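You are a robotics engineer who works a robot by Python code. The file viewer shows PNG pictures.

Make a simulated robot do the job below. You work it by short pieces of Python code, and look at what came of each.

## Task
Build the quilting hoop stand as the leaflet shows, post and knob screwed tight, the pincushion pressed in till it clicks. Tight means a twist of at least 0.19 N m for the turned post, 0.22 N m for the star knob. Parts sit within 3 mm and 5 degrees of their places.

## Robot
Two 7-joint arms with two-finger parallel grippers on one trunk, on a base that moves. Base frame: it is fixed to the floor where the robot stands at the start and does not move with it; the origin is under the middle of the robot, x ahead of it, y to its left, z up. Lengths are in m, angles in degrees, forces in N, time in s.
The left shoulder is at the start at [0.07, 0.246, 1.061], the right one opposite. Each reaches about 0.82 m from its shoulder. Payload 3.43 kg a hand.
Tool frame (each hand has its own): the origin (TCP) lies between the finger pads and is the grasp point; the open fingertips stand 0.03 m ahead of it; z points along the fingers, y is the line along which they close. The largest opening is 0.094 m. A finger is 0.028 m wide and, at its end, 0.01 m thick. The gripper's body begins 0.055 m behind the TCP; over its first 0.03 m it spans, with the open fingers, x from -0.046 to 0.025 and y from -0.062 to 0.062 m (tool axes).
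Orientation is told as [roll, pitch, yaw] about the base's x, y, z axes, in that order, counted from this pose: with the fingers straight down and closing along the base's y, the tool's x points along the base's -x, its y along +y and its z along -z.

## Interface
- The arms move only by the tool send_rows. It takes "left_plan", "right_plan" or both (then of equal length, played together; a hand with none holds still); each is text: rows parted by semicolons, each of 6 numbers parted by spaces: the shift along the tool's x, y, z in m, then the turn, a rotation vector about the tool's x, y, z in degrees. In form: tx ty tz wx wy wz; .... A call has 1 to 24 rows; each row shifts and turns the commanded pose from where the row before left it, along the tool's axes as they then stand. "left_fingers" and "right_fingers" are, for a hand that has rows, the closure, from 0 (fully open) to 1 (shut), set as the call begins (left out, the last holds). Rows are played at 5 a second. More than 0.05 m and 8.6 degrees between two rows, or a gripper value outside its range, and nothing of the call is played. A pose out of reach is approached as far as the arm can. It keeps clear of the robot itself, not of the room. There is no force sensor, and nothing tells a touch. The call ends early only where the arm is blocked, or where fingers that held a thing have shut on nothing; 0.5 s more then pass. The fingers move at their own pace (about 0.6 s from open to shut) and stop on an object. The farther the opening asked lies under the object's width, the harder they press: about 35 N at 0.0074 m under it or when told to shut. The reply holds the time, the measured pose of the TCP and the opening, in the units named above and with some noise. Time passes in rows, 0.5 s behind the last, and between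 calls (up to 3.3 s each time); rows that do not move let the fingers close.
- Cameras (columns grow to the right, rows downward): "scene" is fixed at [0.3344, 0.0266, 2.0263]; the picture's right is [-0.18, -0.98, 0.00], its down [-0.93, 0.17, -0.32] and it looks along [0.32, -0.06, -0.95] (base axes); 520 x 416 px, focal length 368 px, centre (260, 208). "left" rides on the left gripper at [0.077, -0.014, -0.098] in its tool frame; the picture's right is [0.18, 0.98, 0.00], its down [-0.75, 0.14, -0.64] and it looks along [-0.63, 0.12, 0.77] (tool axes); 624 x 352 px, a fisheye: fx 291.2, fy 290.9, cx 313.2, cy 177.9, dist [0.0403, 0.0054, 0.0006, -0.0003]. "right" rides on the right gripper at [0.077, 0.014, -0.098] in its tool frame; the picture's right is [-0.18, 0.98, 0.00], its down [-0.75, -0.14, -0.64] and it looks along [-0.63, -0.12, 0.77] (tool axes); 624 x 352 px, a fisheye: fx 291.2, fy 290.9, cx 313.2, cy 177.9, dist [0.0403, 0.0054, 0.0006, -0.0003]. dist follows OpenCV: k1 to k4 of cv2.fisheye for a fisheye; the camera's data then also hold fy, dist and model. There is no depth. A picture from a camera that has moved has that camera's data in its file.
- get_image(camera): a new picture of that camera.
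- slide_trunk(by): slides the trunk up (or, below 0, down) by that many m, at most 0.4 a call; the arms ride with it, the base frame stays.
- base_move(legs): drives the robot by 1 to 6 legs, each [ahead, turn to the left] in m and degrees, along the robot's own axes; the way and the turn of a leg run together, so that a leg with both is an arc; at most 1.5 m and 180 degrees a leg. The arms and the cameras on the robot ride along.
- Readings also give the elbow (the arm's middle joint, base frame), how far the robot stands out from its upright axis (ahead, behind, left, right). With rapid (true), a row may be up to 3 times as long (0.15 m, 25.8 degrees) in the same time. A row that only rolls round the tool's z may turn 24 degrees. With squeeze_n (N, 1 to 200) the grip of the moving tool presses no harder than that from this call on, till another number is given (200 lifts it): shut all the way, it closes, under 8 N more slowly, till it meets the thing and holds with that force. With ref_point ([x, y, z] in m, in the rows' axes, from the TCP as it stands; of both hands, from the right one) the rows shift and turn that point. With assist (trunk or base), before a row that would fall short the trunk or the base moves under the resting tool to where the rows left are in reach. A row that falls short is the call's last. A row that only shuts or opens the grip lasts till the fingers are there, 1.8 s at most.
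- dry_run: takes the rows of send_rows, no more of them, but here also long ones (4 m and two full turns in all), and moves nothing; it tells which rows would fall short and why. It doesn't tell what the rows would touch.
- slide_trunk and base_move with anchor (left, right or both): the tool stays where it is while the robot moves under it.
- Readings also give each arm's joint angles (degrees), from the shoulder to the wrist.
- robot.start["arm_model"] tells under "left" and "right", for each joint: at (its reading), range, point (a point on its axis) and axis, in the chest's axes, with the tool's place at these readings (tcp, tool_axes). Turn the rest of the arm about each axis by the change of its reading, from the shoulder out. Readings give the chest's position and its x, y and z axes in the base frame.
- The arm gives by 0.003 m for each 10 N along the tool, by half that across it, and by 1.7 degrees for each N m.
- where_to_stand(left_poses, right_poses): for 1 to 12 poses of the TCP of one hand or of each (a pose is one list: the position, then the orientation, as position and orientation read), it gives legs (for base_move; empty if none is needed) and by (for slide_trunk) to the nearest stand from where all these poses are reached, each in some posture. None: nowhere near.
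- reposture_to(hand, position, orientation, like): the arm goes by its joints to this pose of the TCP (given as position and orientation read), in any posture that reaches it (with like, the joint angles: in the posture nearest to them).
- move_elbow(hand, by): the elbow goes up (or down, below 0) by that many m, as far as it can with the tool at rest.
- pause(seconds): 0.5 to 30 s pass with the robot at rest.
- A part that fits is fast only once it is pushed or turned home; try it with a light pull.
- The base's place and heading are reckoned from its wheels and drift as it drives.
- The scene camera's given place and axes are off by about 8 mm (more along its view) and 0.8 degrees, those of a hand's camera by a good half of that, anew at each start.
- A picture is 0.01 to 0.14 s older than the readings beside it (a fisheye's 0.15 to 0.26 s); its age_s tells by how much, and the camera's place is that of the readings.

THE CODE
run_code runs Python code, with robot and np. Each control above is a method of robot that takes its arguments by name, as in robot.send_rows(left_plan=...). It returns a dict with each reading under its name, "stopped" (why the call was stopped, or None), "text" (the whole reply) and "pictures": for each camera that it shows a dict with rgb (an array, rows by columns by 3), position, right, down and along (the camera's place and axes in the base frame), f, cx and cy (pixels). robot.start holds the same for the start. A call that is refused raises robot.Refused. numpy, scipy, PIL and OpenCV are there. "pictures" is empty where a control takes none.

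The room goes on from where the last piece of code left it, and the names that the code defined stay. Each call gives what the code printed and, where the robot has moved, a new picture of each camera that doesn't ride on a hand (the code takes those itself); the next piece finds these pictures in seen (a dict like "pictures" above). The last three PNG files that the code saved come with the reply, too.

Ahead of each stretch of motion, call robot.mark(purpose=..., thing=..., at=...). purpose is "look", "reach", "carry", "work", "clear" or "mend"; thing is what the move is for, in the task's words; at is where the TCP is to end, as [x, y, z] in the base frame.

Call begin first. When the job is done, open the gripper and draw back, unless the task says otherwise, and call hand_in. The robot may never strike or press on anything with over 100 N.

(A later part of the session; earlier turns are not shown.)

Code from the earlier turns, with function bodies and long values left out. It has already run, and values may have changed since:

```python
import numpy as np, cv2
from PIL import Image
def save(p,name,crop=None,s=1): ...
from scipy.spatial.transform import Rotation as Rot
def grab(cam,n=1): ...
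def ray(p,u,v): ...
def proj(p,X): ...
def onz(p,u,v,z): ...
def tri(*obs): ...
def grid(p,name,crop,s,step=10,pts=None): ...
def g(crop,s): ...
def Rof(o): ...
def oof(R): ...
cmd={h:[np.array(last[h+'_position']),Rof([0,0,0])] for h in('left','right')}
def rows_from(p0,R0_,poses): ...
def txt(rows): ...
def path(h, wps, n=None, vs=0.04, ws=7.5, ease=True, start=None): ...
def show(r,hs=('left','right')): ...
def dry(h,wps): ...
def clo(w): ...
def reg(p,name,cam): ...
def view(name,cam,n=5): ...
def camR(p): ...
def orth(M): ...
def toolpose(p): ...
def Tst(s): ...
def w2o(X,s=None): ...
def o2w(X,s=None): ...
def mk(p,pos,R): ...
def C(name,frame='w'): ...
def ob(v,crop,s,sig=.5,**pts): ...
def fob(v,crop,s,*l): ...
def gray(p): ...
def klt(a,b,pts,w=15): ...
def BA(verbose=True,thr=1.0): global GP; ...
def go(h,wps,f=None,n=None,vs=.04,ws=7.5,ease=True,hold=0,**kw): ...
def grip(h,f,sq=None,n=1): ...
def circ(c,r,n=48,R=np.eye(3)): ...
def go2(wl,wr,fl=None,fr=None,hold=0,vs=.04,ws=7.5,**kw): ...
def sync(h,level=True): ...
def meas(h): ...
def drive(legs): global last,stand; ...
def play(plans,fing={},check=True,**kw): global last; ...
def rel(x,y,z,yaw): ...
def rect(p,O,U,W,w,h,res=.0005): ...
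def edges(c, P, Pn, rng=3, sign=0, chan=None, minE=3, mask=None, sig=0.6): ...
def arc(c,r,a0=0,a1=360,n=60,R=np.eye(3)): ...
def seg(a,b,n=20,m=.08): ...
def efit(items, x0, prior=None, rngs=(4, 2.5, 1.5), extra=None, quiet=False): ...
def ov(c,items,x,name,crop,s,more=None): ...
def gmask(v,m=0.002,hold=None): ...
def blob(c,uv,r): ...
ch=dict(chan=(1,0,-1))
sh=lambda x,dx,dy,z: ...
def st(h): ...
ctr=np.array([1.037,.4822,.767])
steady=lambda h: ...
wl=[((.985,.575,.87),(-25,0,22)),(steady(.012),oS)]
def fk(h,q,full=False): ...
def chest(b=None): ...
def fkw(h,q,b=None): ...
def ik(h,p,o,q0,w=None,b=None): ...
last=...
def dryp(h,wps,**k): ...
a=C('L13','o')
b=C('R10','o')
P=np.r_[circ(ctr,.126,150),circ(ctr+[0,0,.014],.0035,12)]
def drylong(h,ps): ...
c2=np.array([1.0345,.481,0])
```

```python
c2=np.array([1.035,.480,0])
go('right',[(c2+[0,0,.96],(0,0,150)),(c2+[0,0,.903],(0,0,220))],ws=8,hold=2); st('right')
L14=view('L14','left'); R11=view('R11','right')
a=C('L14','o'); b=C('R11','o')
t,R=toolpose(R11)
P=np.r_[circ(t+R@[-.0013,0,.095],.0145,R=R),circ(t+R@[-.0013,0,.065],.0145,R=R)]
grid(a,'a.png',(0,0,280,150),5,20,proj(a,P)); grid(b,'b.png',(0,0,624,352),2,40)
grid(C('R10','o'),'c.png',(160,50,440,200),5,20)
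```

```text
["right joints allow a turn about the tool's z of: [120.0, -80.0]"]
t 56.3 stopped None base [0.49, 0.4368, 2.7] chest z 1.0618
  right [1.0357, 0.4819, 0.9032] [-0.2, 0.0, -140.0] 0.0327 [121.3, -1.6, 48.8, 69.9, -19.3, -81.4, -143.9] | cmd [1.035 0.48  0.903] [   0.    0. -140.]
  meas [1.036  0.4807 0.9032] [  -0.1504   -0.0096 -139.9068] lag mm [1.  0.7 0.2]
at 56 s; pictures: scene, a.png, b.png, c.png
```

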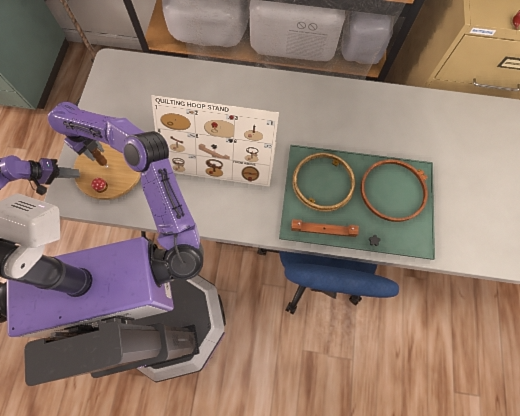

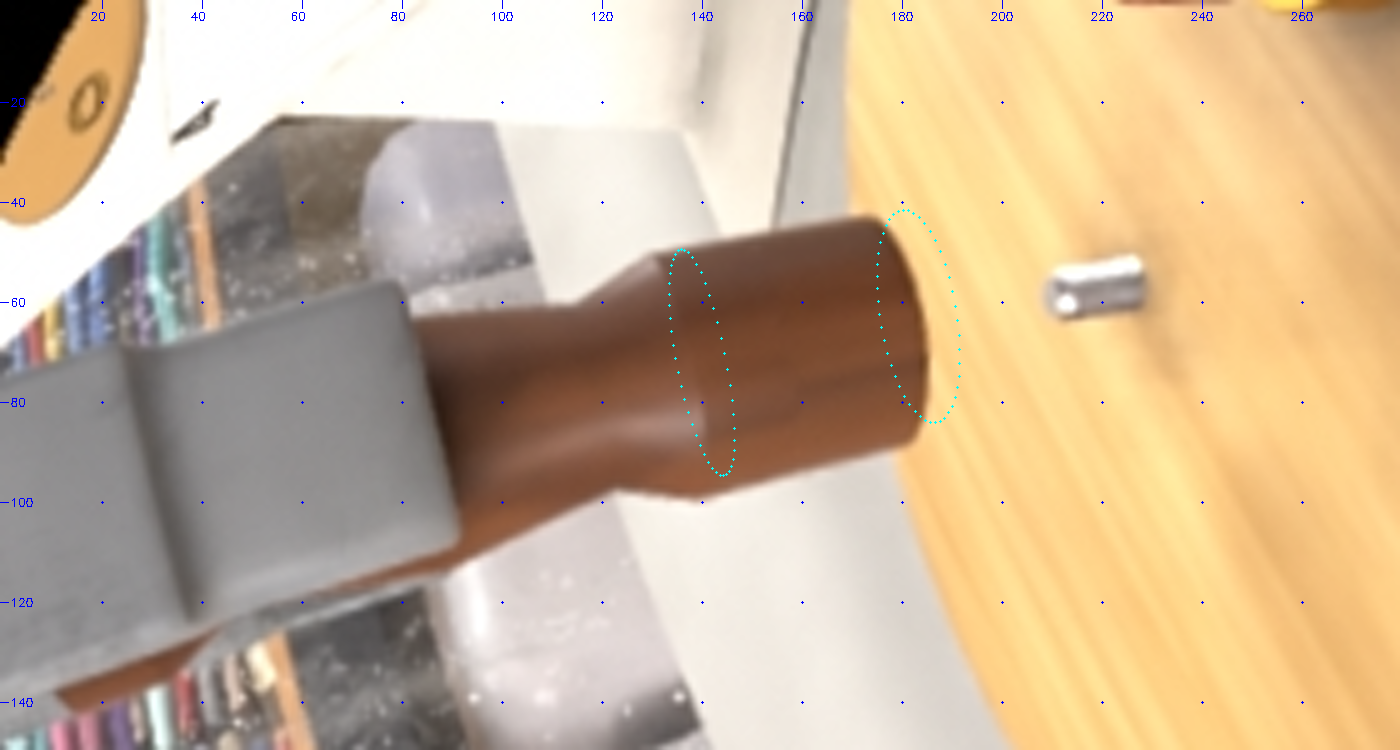

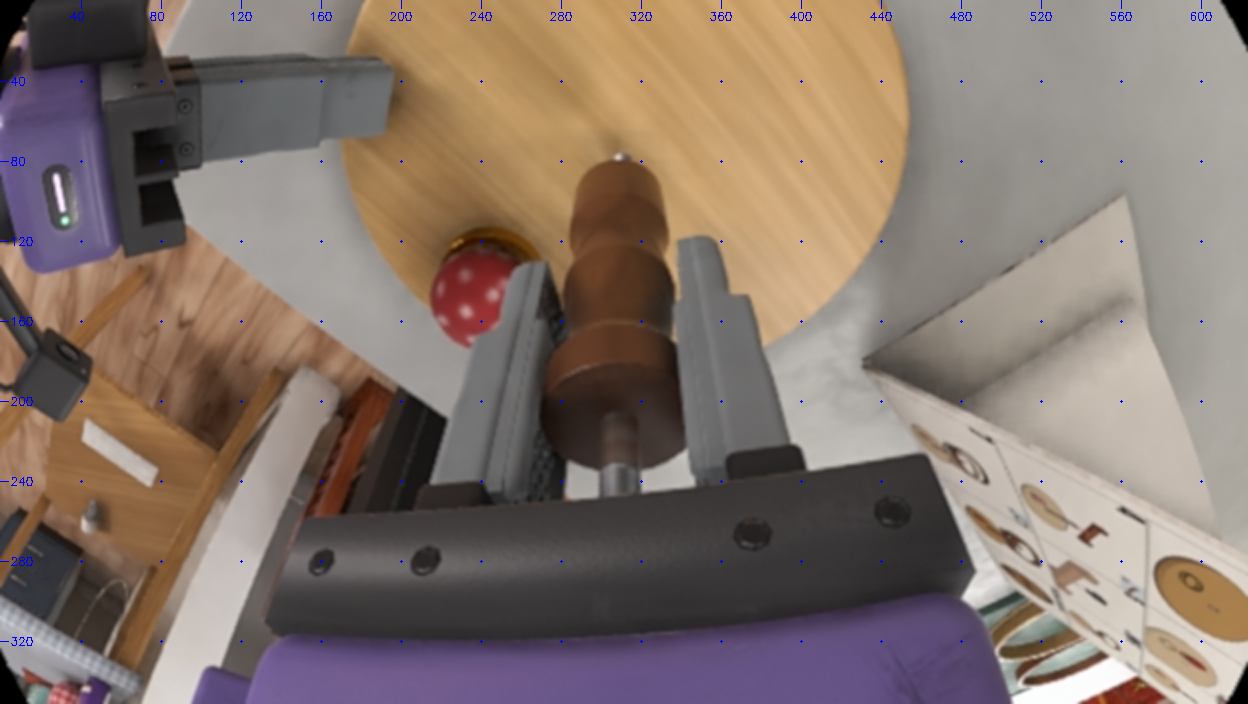

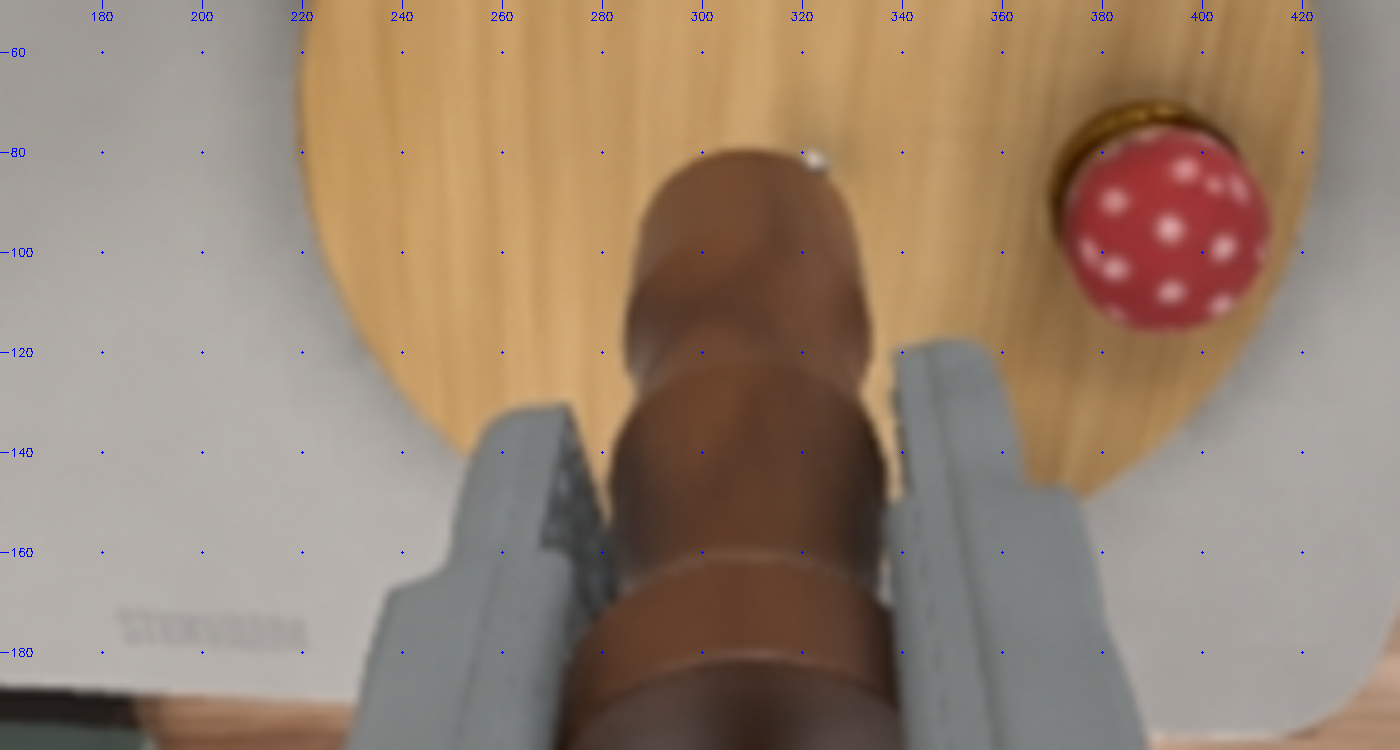

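```python
def sil(c,ctr_,r,z0,z1,side,n=20):
    d=np.array(ctr_[:2])-c['position'][:2]; L=np.linalg.norm(d); d/=L; p=np.array([-d[1],d[0]])
    q=np.array(ctr_[:2])+side*r*np.sqrt(1-(r/L)**2)*p-r*r/L*d
    return seg([*q,z0],[*q,z1],n,0)
def side(c,ctr_,name,z0,z1,w=.04,res=.0001,marks=()):
    d=np.array([*ctr_[:2],0])-[*c['position'][:2],0]; d/=np.linalg.norm(d); u=np.array([d[1],-d[0],0])
    im=np.ascontiguousarray(rect(c,np.array([*ctr_[:2],z1])-w*u,u,np.array([0,0,-1.]),2*w,z1-z0,res))
    for k in range(-int(w*1000),int(w*1000)):
        x=int(round((k/1000+w)/res))
        if k%5==0:
            cv2.putText(im,str(k),(x-8,14),0,.4,(0,0,255),1)
            for z in np.arange(np.ceil(z0*200)/200,z1,.005): cv2.circle(im,(x,int(round((z1-z)/res))),1,(0,0,255) if k else (0,255,0),-1)
    for z in np.arange(np.ceil(z0*100)/100,z1,.01): cv2.putText(im,'%.3f'%z,(2,int((z1-z)/res)+4),0,.4,(0,0,255),1)
    Image.fromarray(im).save(name); return u
print(side(a,[1.0375,.479],'a.png',.76,.86))
print(side(b,[1.0375,.479],'b.png',.74,.84))
mR=gmask('R11',hold=(-.018,.018,-.018,.018,-.05,.096))
mm=lambda uv: mR(uv)&~((uv[:,0]<200)&(uv[:,1]>24)&(uv[:,1]<74))&~((uv[:,0]>205)&(uv[:,0]<260)&(uv[:,1]>130))
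for c,m in((b,mm),(C('R10','o'),mR),(C('L12','o'),gmask('L12'))):
    it=[(c,lambda x:arc(x[:3],x[3],n=240),dict(mask=m,**ch))]
    efit(it,[1.036,.48,.769,.125],[1,1,1,1e-5],rngs=(6,3,1.5))
```

```text
[-0.8556 -0.5177  0.    ]
[-0.5024  0.8646  0.    ]
fit [1.0344 0.4796 0.7682 0.125 ] rms [(85, 0.14)]
fit [1.0344 0.4828 0.7689 0.125 ] rms [(121, 0.21)]
fit [1.0361 0.4815 0.7723 0.125 ] rms [(100, 0.43)]
at 56 s; pictures: a.png, b.png
```

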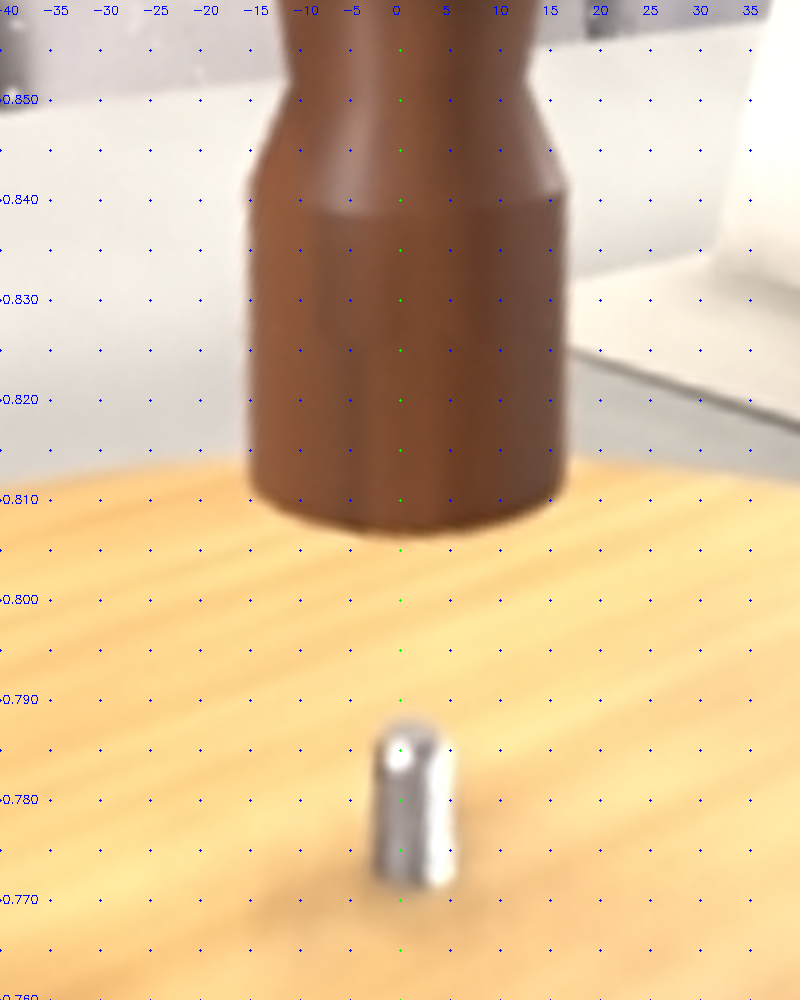

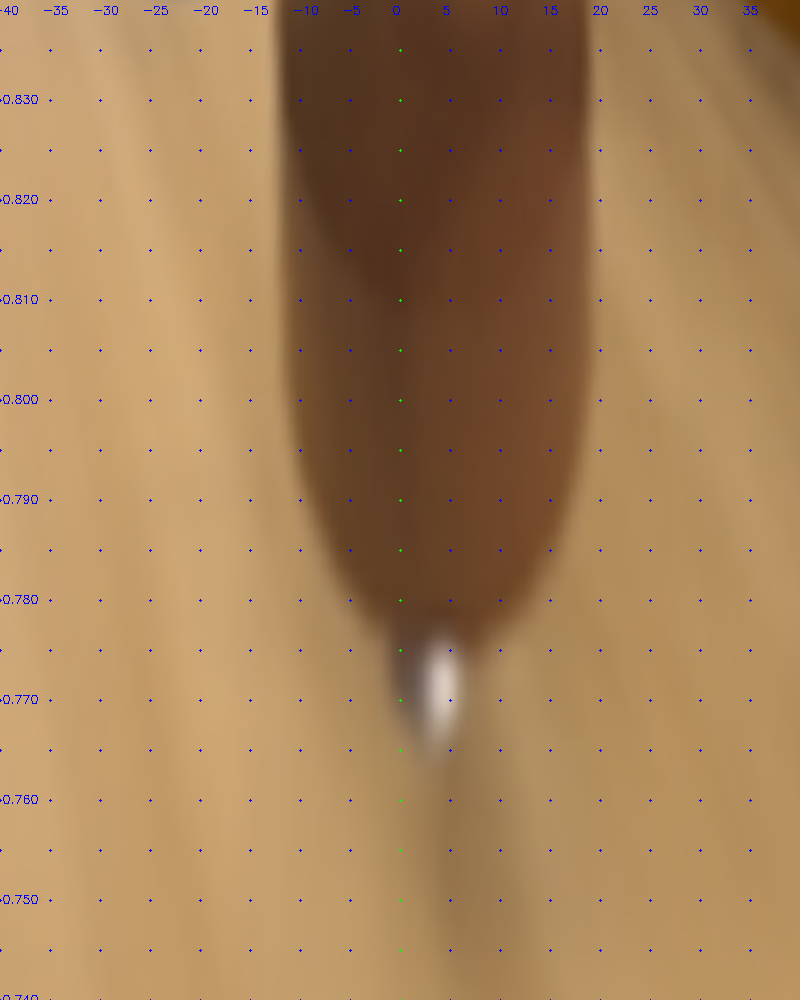

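```python
c2=np.array([1.0351,.4789,0])
go('right',[(c2+[0,0,.882],None)],vs=.012,hold=2); st('right')
L15=view('L15','left'); R12=view('R12','right')
a=C('L15','o'); b=C('R12','o')
side(a,[1.0375,.479],'a.png',.76,.83)
it=[(b,lambda x:arc(x[:3],x[3],n=240),dict(mask=lambda uv:mR(uv)&~((uv[:,0]<200)&(uv[:,1]>24)&(uv[:,1]<90))&~((uv[:,0]>200)&(uv[:,0]<260)&(uv[:,1]>130)),**ch))]
xx=efit(it,[1.0344,.4796,.7682,.125],[1,1,1,1e-5],rngs=(4,3,1.5)); t,R=toolpose(R12); print('disc in tool',R.T@(xx[:3]-t))
ct=C('R10','t')
it=[(ct,lambda x:arc([x[0],x[1],x[2]],x[3],-55,50),{}),(ct,lambda x:arc([x[0],x[1],x[2]],x[3],130,160),{}),(ct,lambda x:arc([x[0],x[1],x[2]],x[3],212,236),{}),(ct,lambda x:arc([x[4],x[5],x[2]+.11],x[6],-60,75),{})]
xpo=efit(it,[-.0013,0,-.0153,.017,-.002,0,.016],[.01,.01,.001,.001,.01,.01,.001]); ov(ct,it,xpo,'b.png',(240,60,380,250),5)
```

```text
["right joints allow a turn about the tool's z of: [120.0, -60.0]"]
t 57.7 stopped None base [0.49, 0.4368, 2.7] chest z 1.0618
  right [1.0358, 0.4796, 0.8834] [-0.2, 0.0, -140.0] 0.0327 [119.6, -1.8, 47.8, 70.4, -21.2, -78.7, -144.7] | cmd [1.0351 0.4789 0.882 ] [   0.    0. -140.]
  meas [1.0363 0.4801 0.8825] [  -0.1671    0.0394 -139.912 ] lag mm [1.2 1.2 0.5]
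fit [1.0344 0.4805 0.7675 0.125 ] rms [(83, 0.14)]
disc in tool [-0.0013 -0.0013  0.115 ]
fit [-0.0026 -0.0007 -0.0153  0.0164 -0.0024 -0.0015  0.016 ] rms [(54, 0.73), (49, 0.58), (58, 0.26), (60, 0.2)]
at 58 s; pictures: scene, a.png, b.png
```

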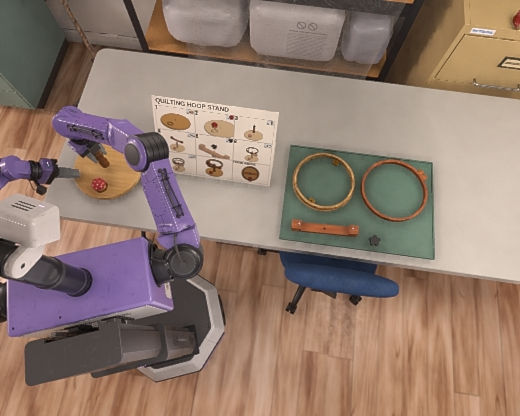

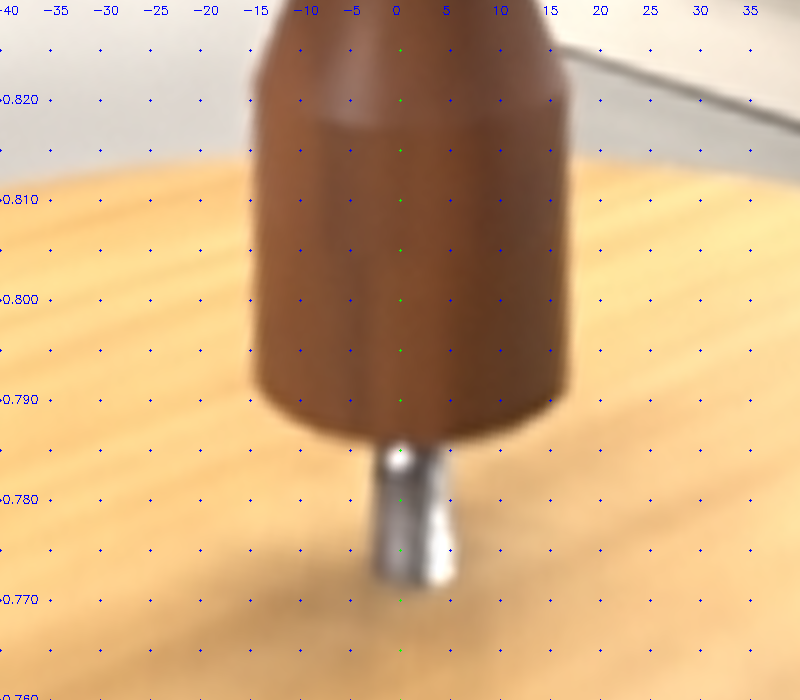

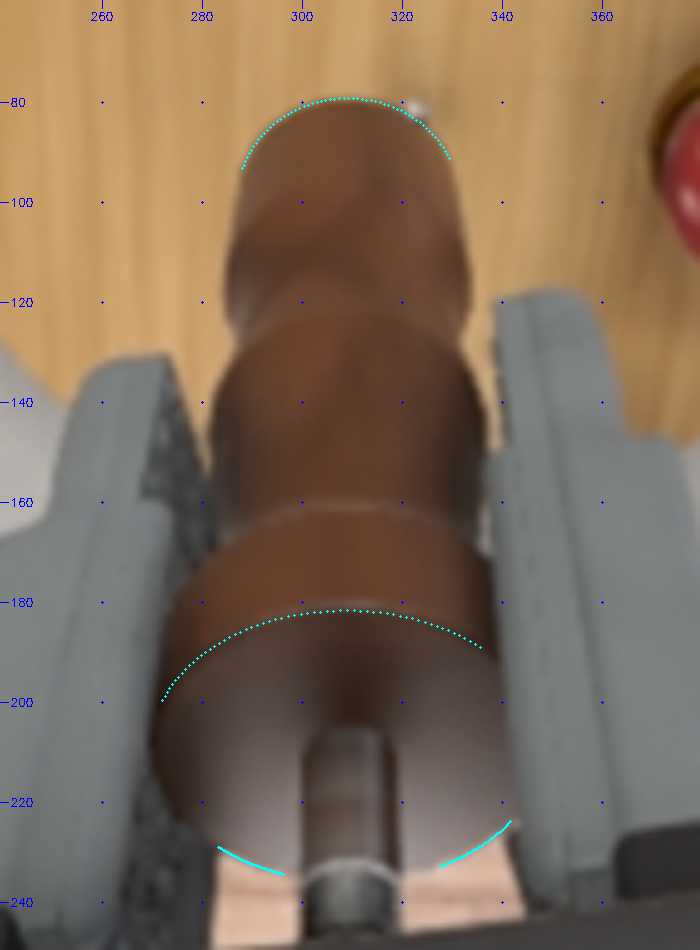

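```python
go('right',[(c2+[0,0,.869],None)],n=4,ease=False,hold=2); st('right')
L16=view('L16','left'); a=C('L16','o')
side(a,[1.0375,.479],'a.png',.76,.83)
```

```text
["right joints allow a turn about the tool's z of: [120.0, -50.0]"]
t 59.1 stopped None base [0.49, 0.4368, 2.7] chest z 1.0612
  right [1.0352, 0.4812, 0.8693] [-0.1, -0.1, -139.8] 0.0327 [118.3, -2.4, 47.1, 70.4, -22.3, -77.1, -144.9] | cmd [1.0351 0.4789 0.869 ] [   0.    0. -140.]
  meas [1.0342 0.4817 0.8698] [  -0.0199   -0.0032 -139.8534] lag mm [-0.9  2.8  0.8]
at 59 s; pictures: scene, a.png
```

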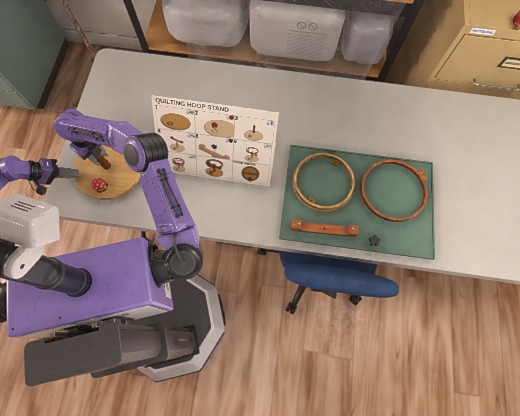

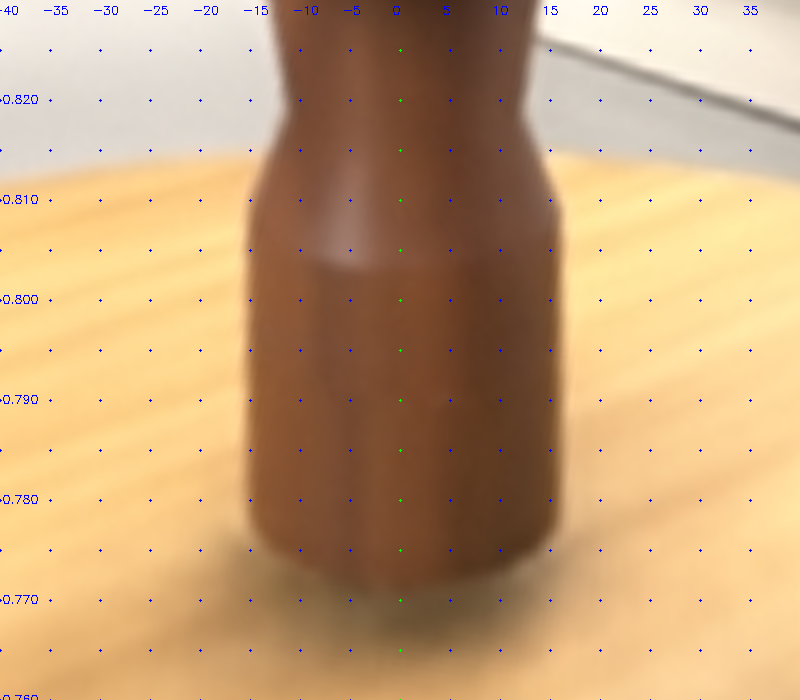

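```python
robot.mark(purpose='work',thing='turned post',at=[1.035,.48,.864])
c2=np.array([1.0349,.4795,0])
pl=path('left',[(steady(-.001),None)],n=4); pr=path('right',[(c2+[0,0,.866],None)],n=4)
play({'left':pl+pl[-1:]*2,'right':pr+pr[-1:]*2}); st('left'); st('right')
L17=view('L17','left'); a=C('L17','o'); R13=view('R13','right')
side(a,[1.0375,.479],'a.png',.76,.83); grid(R13,'b.png',(0,0,624,352),2,40)
```

```text
["left joints allow a turn about the tool's z of: [0.0, -360.0]", "right joints allow a turn about the tool's z of: [120.0, -50.0]"]
t 60.4 stopped None base [0.4901, 0.4368, 2.7] chest z 1.0624
  left [1.0155, 0.6033, 0.8016] [-46.0, -0.2, 10.0] 0.0002 [84.3, 54.6, 76.7, 95.2, 114.9, 50.4, -168.8] | cmd [1.0156 0.6035 0.7922] [-45.   0.  10.]
  right [1.0351, 0.4812, 0.8693] [0.0, 0.1, -140.0] 0.0327 [118.1, -2.5, 47.1, 70.1, -22.4, -77.0, -145.0] | cmd [1.0349 0.4795 0.866 ] [   0.    0. -140.]
  meas [1.0149 0.6025 0.8022] [-46.1396  -0.2473  10.0436] lag mm [-0.7 -1.1 10. ]
  meas [1.0352 0.4802 0.87  ] [   0.0447    0.0569 -139.8485] lag mm [0.3 0.7 4. ]
at 60 s; pictures: scene, a.png, b.png
```

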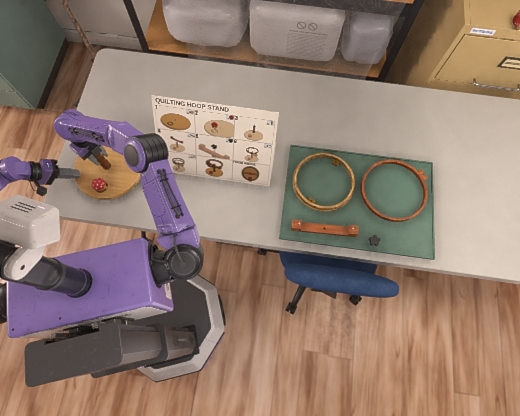

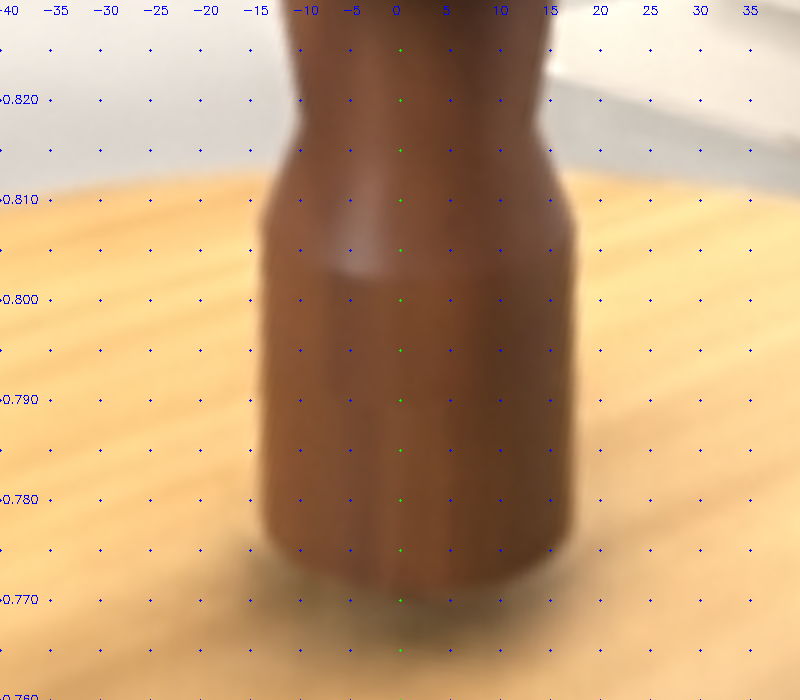

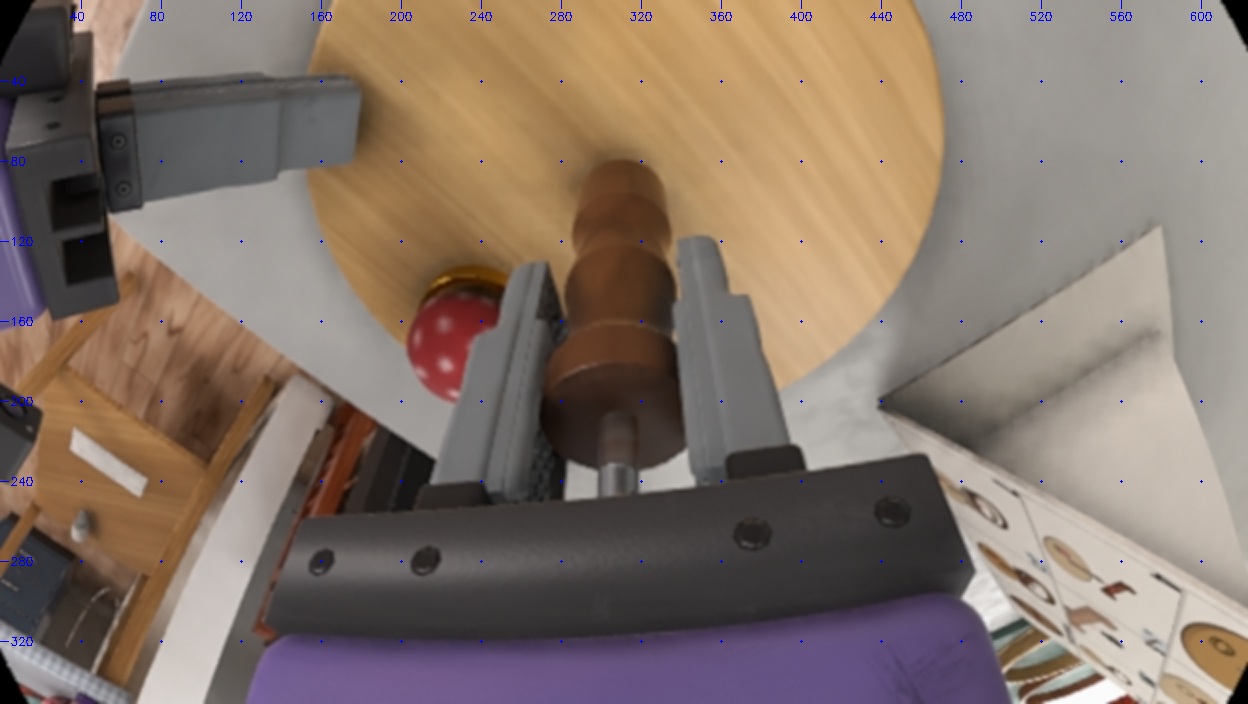

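```python
def roll(h,deg,n,dz=0,ecc=(0,0),hold=0,f=None,other=None,ease=True,**kw):
    p,R=cmd[h]; e=np.array([*ecc,0.]); c=p+R@e; w=np.ones(n)
    if ease and n>=4: w[0]=w[-1]=.55
    s=np.cumsum(w)/w.sum(); ps=[]
    for k in s:
        Q=R@Rot.from_euler('z',deg*k,degrees=True).as_matrix(); ps.append((c-Q@e+R[:,2]*dz*k,Q))
    pl={h:ps+ps[-1:]*hold}
    if other is not None:
        o='left' if h=='right' else 'right'; q=path(o,other,n=3); pl[o]=q+q[-1:]*(len(pl[h])-3)
    return play(pl,{h:f},**kw)
try:
    roll('right',160,8,hold=1,other=[(steady(.002),None)],squeeze_n=16)
except robot.Refused as e: print('refused',e)
st('left'); st('right')
L18=view('L18','left'); a=C('L18','o'); R14=view('R14','right')
side(a,[1.0375,.479],'a.png',.76,.83); grid(R14,'b.png',(0,0,624,352),2,40)
```

```text
["left joints allow a turn about the tool's z of: [0.0, -360.0]", "right joints allow a turn about the tool's z of: [30.0, -210.0]"]
t 62.6 stopped None base [0.49, 0.4368, 2.7] chest z 1.0619
  right [1.0352, 0.4818, 0.8684] [-0.4, -0.3, 60.3] 0.0329 [127.5, -14.4, 28.8, 70.4, 1.4, -68.1, -0.9] | cmd [1.0349 0.4795 0.866 ] [ 0.  0. 60.]
  left [1.0155, 0.6032, 0.8017] [-45.8, -0.3, 10.1] 0.0002 [84.5, 54.6, 76.5, 95.3, 114.7, 50.4, -168.4] | cmd [1.0156 0.6035 0.7952] [-45.   0.  10.]
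  meas [1.0149 0.6035 0.8022] [-45.7071  -0.1468  10.091 ] lag mm [-0.7 -0.1  7. ]
  meas [1.0342 0.482  0.8687] [-0.1987 -0.2555 60.4141] lag mm [-0.7  2.5  2.7]
at 63 s; pictures: scene, a.png, b.png
```

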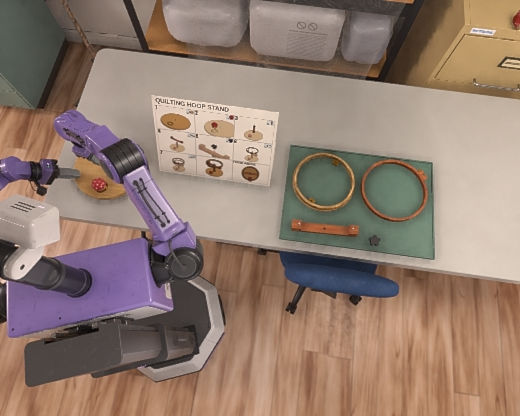

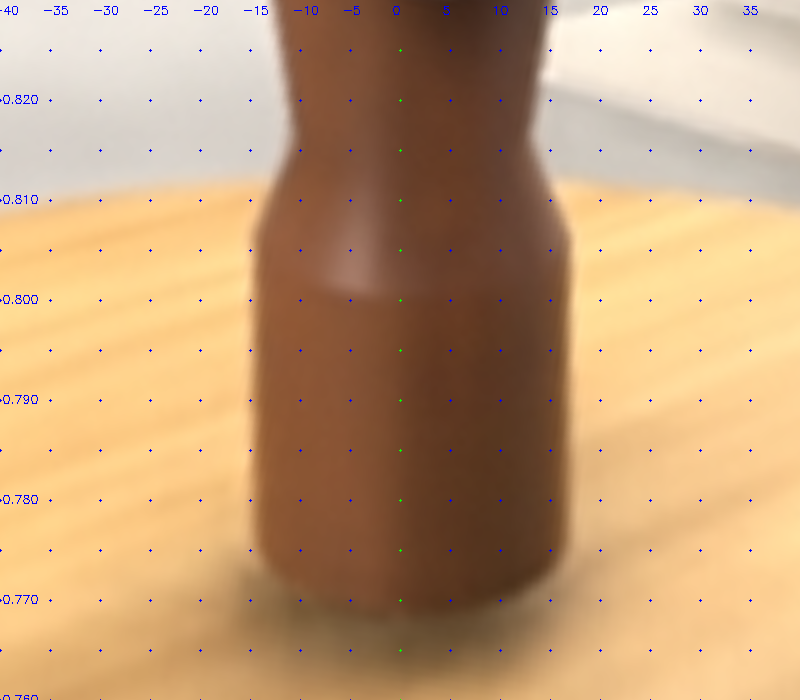

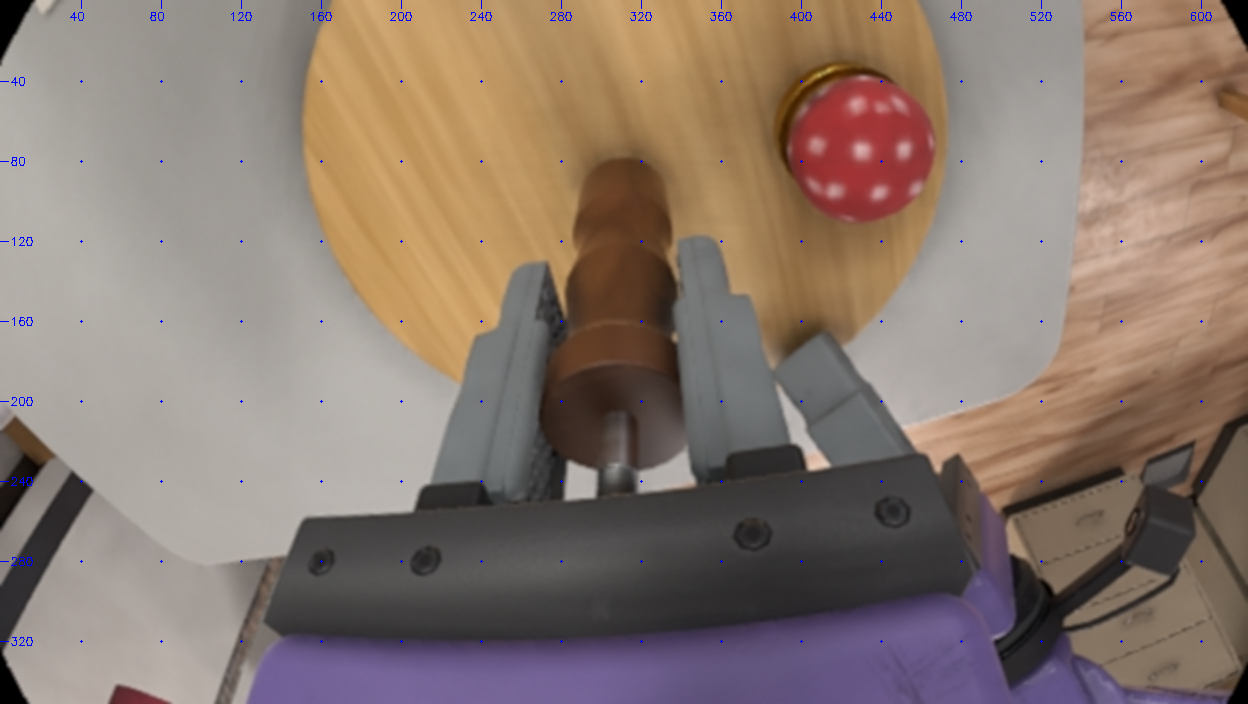

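```python
roll('right',160,8,hold=1,ecc=(0,0))
st('right')
L19=view('L19','left'); a=C('L19','o'); R15=view('R15','right')
side(a,[1.0375,.479],'a.png',.76,.83); grid(R15,'b.png',(0,0,624,352),2,40)
```

```text
["right joints allow a turn about the tool's z of: [0.0, -360.0]"]
t 64.8 stopped None base [0.49, 0.4368, 2.7] chest z 1.0608
  right [1.0338, 0.4814, 0.8684] [0.0, 0.2, -99.7] 0.0329 [129.2, -17.7, 24.4, 70.1, 9.0, -67.8, 154.8] | cmd [1.0349 0.4795 0.866 ] [   0.    0. -100.]
  meas [1.0347 0.4807 0.8683] [ -0.2043   0.1767 -99.7205] lag mm [-0.2  1.2  2.3]
at 65 s; pictures: scene, a.png, b.png
```

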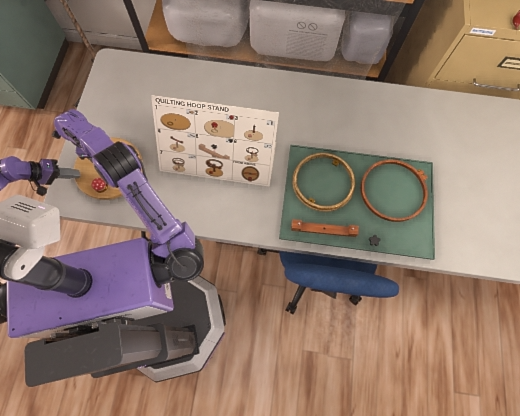

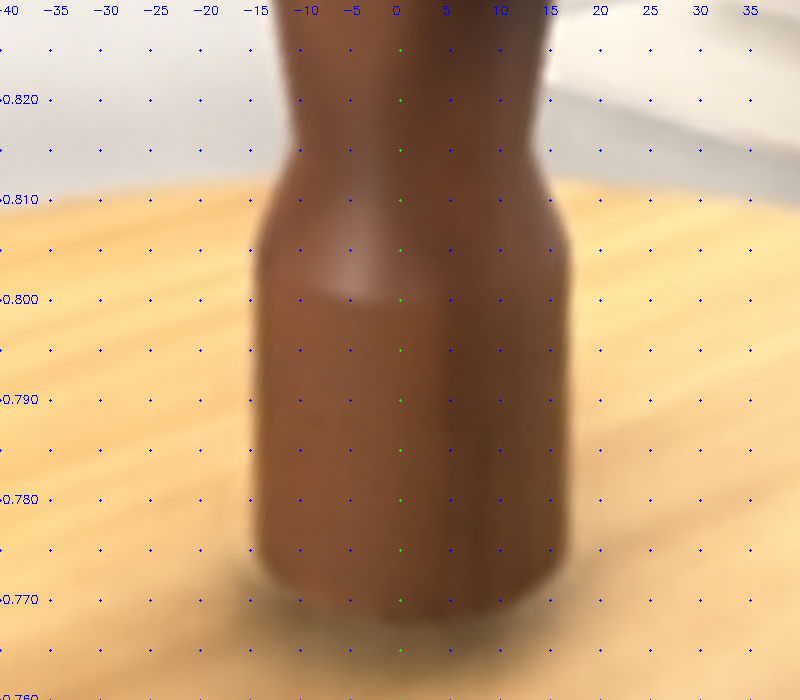

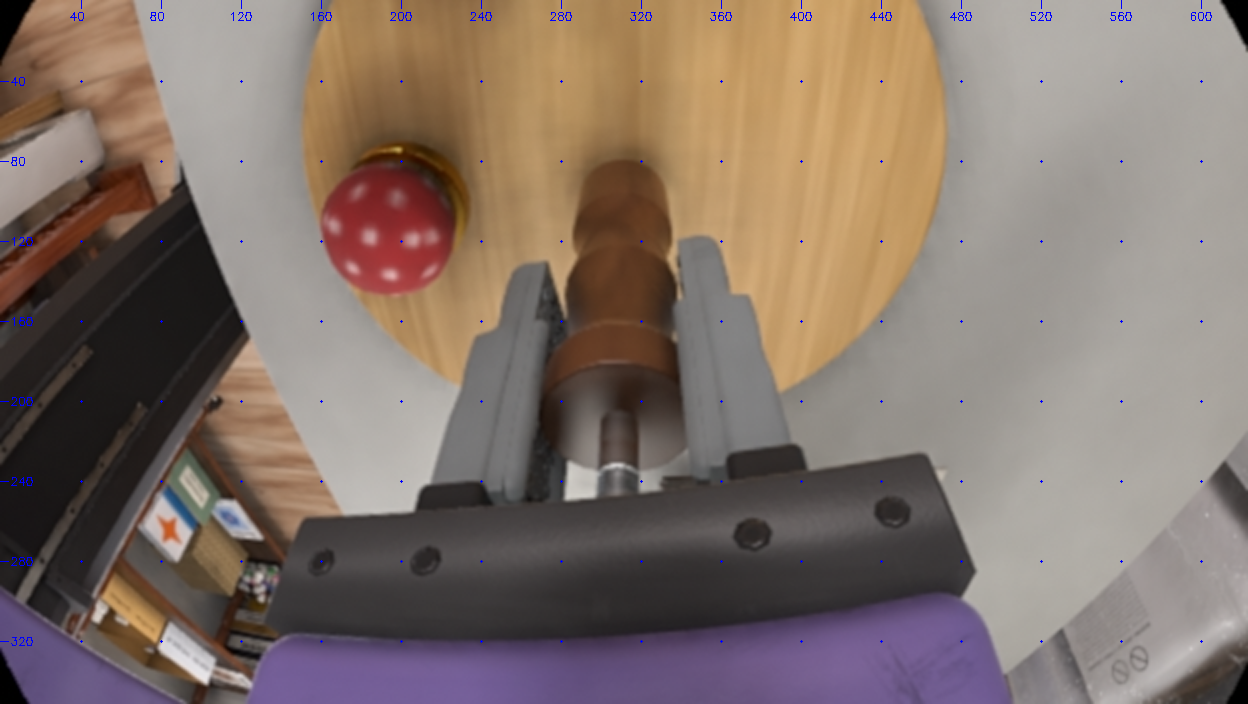

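```python
def postz(name):
    a=C(name,'o')
    it=[(a,lambda x:sil(a,x[:2],.016,.785,.80,1),{}),(a,lambda x:sil(a,x[:2],.016,.785,.80,-1),{}),(a,lambda x:arc(x[:3],.016,70,175),{})]
    d=np.array([.5177,-.8556])
    x=efit(it,[1.0365,.4784,.775],extra=lambda x:[((x[:2]-[1.0375,.479])@d)/1e-5],rngs=(6,3,2),quiet=True)
    it=[(a,lambda y:arc([x[0],x[1],y[0]],.125,-130,-80),ch),(a,lambda y:arc([x[0],x[1],y[0]],.125,-40,10),ch)]
    y=efit(it,[.772],rngs=(5,3,2),quiet=True)
    print(name,'post bottom %.4f disc %.4f gap %.2f mm'%(x[2],y[0],1e3*(x[2]-y[0])))
for n_ in('L16','L17','L18','L19'): postz(n_)
def regrip_turn(h,back,fwd,z,wopen,sq,nb=15,nf=15,dz=0,xy=None):
    p=cmd[h][0].copy(); p[2]=z
    if xy is not None: p[:2]=xy
    R=cmd[h][1]; ps=[(p,R)]*2
    w=np.ones(nb); w[0]=w[-1]=.55
    ps+=[(p,R@Rot.from_euler('z',-back*k,degrees=True).as_matrix()) for k in np.cumsum(w)/w.sum()]
    play({h:ps},{h:clo(wopen)})
    grip(h,1,sq); st(h)
    if fwd: roll(h,fwd,nf,hold=1,dz=dz); st(h)
regrip_turn('right',320,320,.8672,.052,16,xy=(1.0349,.480))
L20=view('L20','left'); a=C('L20','o'); R16=view('R16','right'); postz('L20')
side(a,[1.0375,.479],'a.png',.76,.83); grid(R16,'b.png',(0,0,624,352),2,40)
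```

```text
L16 post bottom 0.7736 disc 0.7730 gap 0.69 mm
L17 post bottom 0.7732 disc 0.7730 gap 0.14 mm
L18 post bottom 0.7710 disc 0.7715 gap -0.45 mm
L19 post bottom 0.7708 disc 0.7716 gap -0.75 mm
["right joints allow a turn about the tool's z of: [330.0, -60.0]"]
t 69.6 stopped None base [0.49, 0.4368, 2.7] chest z 1.062
  right [1.0343, 0.4809, 0.8685] [0.0, 0.2, -140.0] 0.0513 [93.1, 8.8, 84.7, 70.1, -52.6, -104.5, -123.4] | cmd [1.0349 0.48   0.8672] [   0.    0. -140.]
["right joints allow a turn about the tool's z of: [330.0, -60.0]"]
t 71.0 stopped None base [0.49, 0.4368, 2.7] chest z 1.062
  right [1.0338, 0.4815, 0.8689] [0.0, 0.3, -139.9] 0.033 [93.2, 8.9, 84.7, 70.4, -52.8, -104.3, -123.3] | cmd [1.0349 0.48   0.8672] [   0.    0. -140.]
  meas [1.0346 0.4793 0.8684] [   0.1603    0.3403 -139.8482] lag mm [-0.3 -0.7  1.2]
["right joints allow a turn about the tool's z of: [10.0, -360.0]"]
t 74.6 stopped None base [0.49, 0.4368, 2.7] chest z 1.0614
  right [1.0342, 0.4812, 0.8675] [0.1, 0.2, -99.9] 0.033 [129.0, -17.6, 24.6, 70.2, 8.4, -67.5, 155.2] | cmd [1.0349 0.48   0.8672] [   0.    0. -100.]
  meas [1.0357 0.4813 0.8682] [  0.087    0.22   -99.8733] lag mm [0.8 1.3 1. ]
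L20 post bottom 0.7755 disc 0.7715 gap 3.96 mm
at 75 s; pictures: scene, a.png, b.png
```

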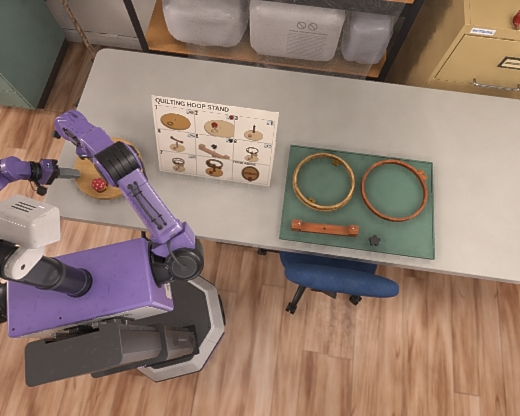

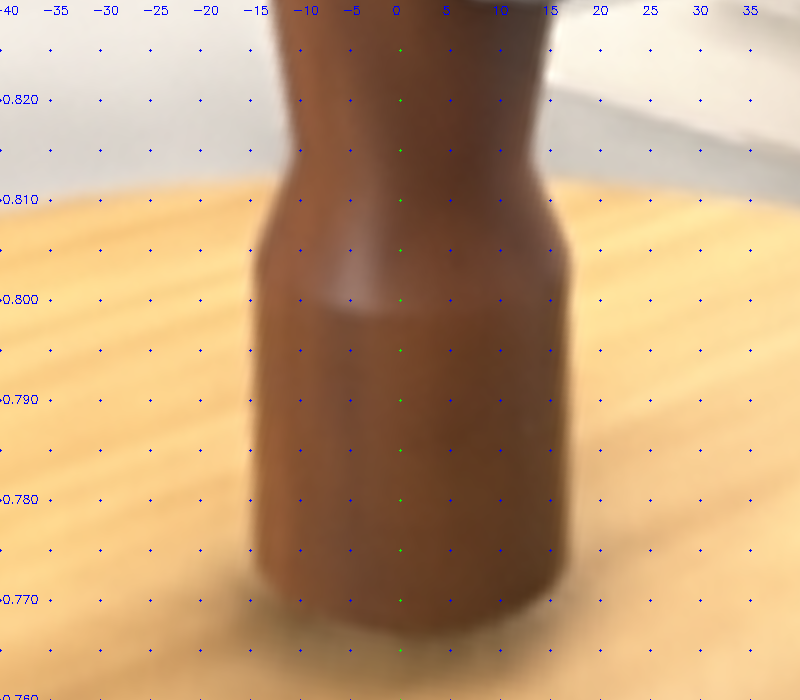

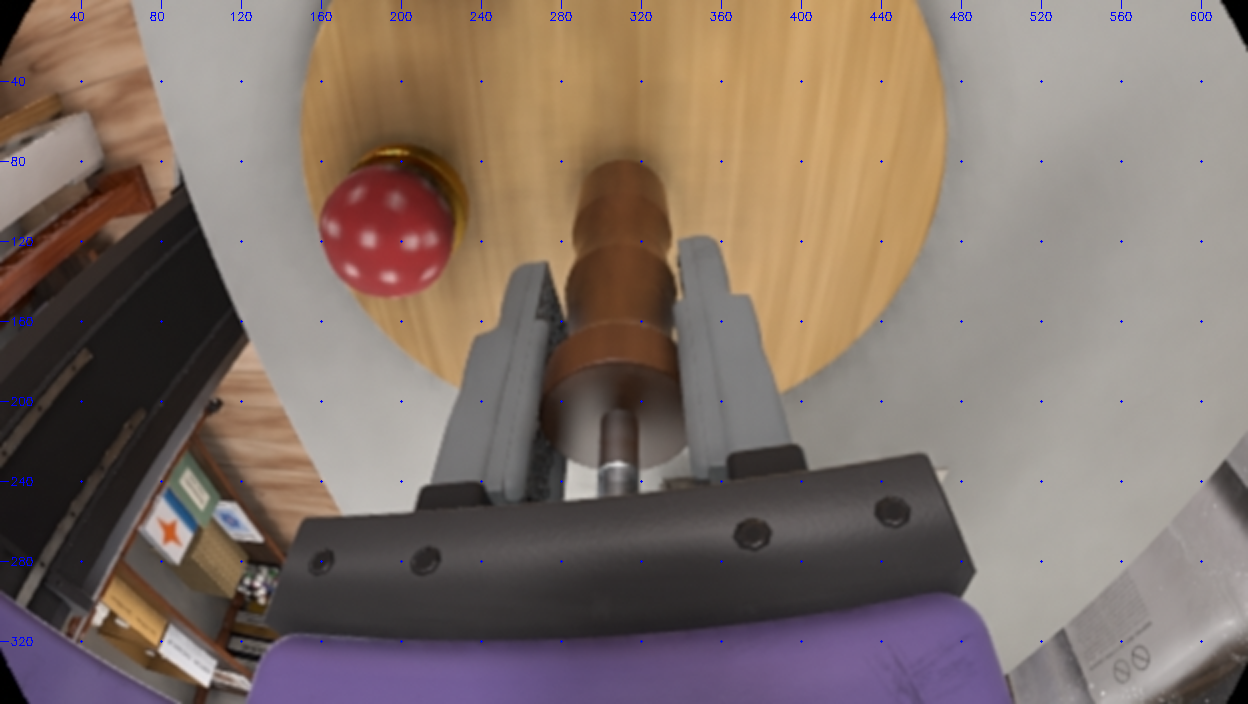

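```python
regrip_turn('right',320,0,.8660,.052,16,xy=(1.0349,.480))
R17=view('R17','right')
roll('right',320,15,hold=1,dz=.0005); st('right')
L21=view('L21','left'); a=C('L21','o'); R18=view('R18','right')
side(a,[1.0375,.479],'a.png',.76,.83)
def pair(p,q,crop,s,name,gain=1):
    ims=[cv2.resize(x['rgb'][crop[1]:crop[3],crop[0]:crop[2]],None,fx=s,fy=s,interpolation=cv2.INTER_CUBIC) for x in(p,q)]
    Image.fromarray(np.clip(np.hstack(ims)*float(gain),0,255).astype(np.uint8)).save(name)
pair(R17,R18,(255,70,365,250),5,'b.png',1.8)
```

```text
["right joints allow a turn about the tool's z of: [330.0, -60.0]"]
t 78.6 stopped None base [0.49, 0.4368, 2.7] chest z 1.0611
  right [1.0354, 0.4803, 0.8669] [0.1, 0.0, -140.1] 0.052 [92.9, 8.8, 85.0, 69.9, -52.6, -105.0, -123.1] | cmd [1.0349 0.48   0.866 ] [   0.    0. -140.]
["right joints allow a turn about the tool's z of: [330.0, -60.0]"]
t 80.2 stopped None base [0.49, 0.4368, 2.7] chest z 1.0612
  right [1.0349, 0.4801, 0.8652] [0.2, 0.1, -140.1] 0.0328 [92.9, 8.8, 84.9, 70.3, -52.9, -104.6, -123.1] | cmd [1.0349 0.48   0.866 ] [   0.    0. -140.]
  meas [1.0361 0.4804 0.8652] [   0.1644    0.2661 -140.0244] lag mm [ 1.2  0.4 -0.8]
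["right joints allow a turn about the tool's z of: [10.0, -360.0]"]
t 84.3 stopped None base [0.49, 0.4368, 2.7] chest z 1.0619
  right [1.0343, 0.4817, 0.865] [0.0, 0.2, -99.9] 0.0328 [128.6, -17.5, 24.7, 70.2, 8.0, -67.2, 155.2] | cmd [1.0349 0.48   0.8655] [   0.    0. -100.]
  meas [1.0348 0.4803 0.8648] [ -0.035    0.2339 -99.7456] lag mm [-0.1  0.3 -0.7]
at 84 s; pictures: scene, a.png, b.png
```

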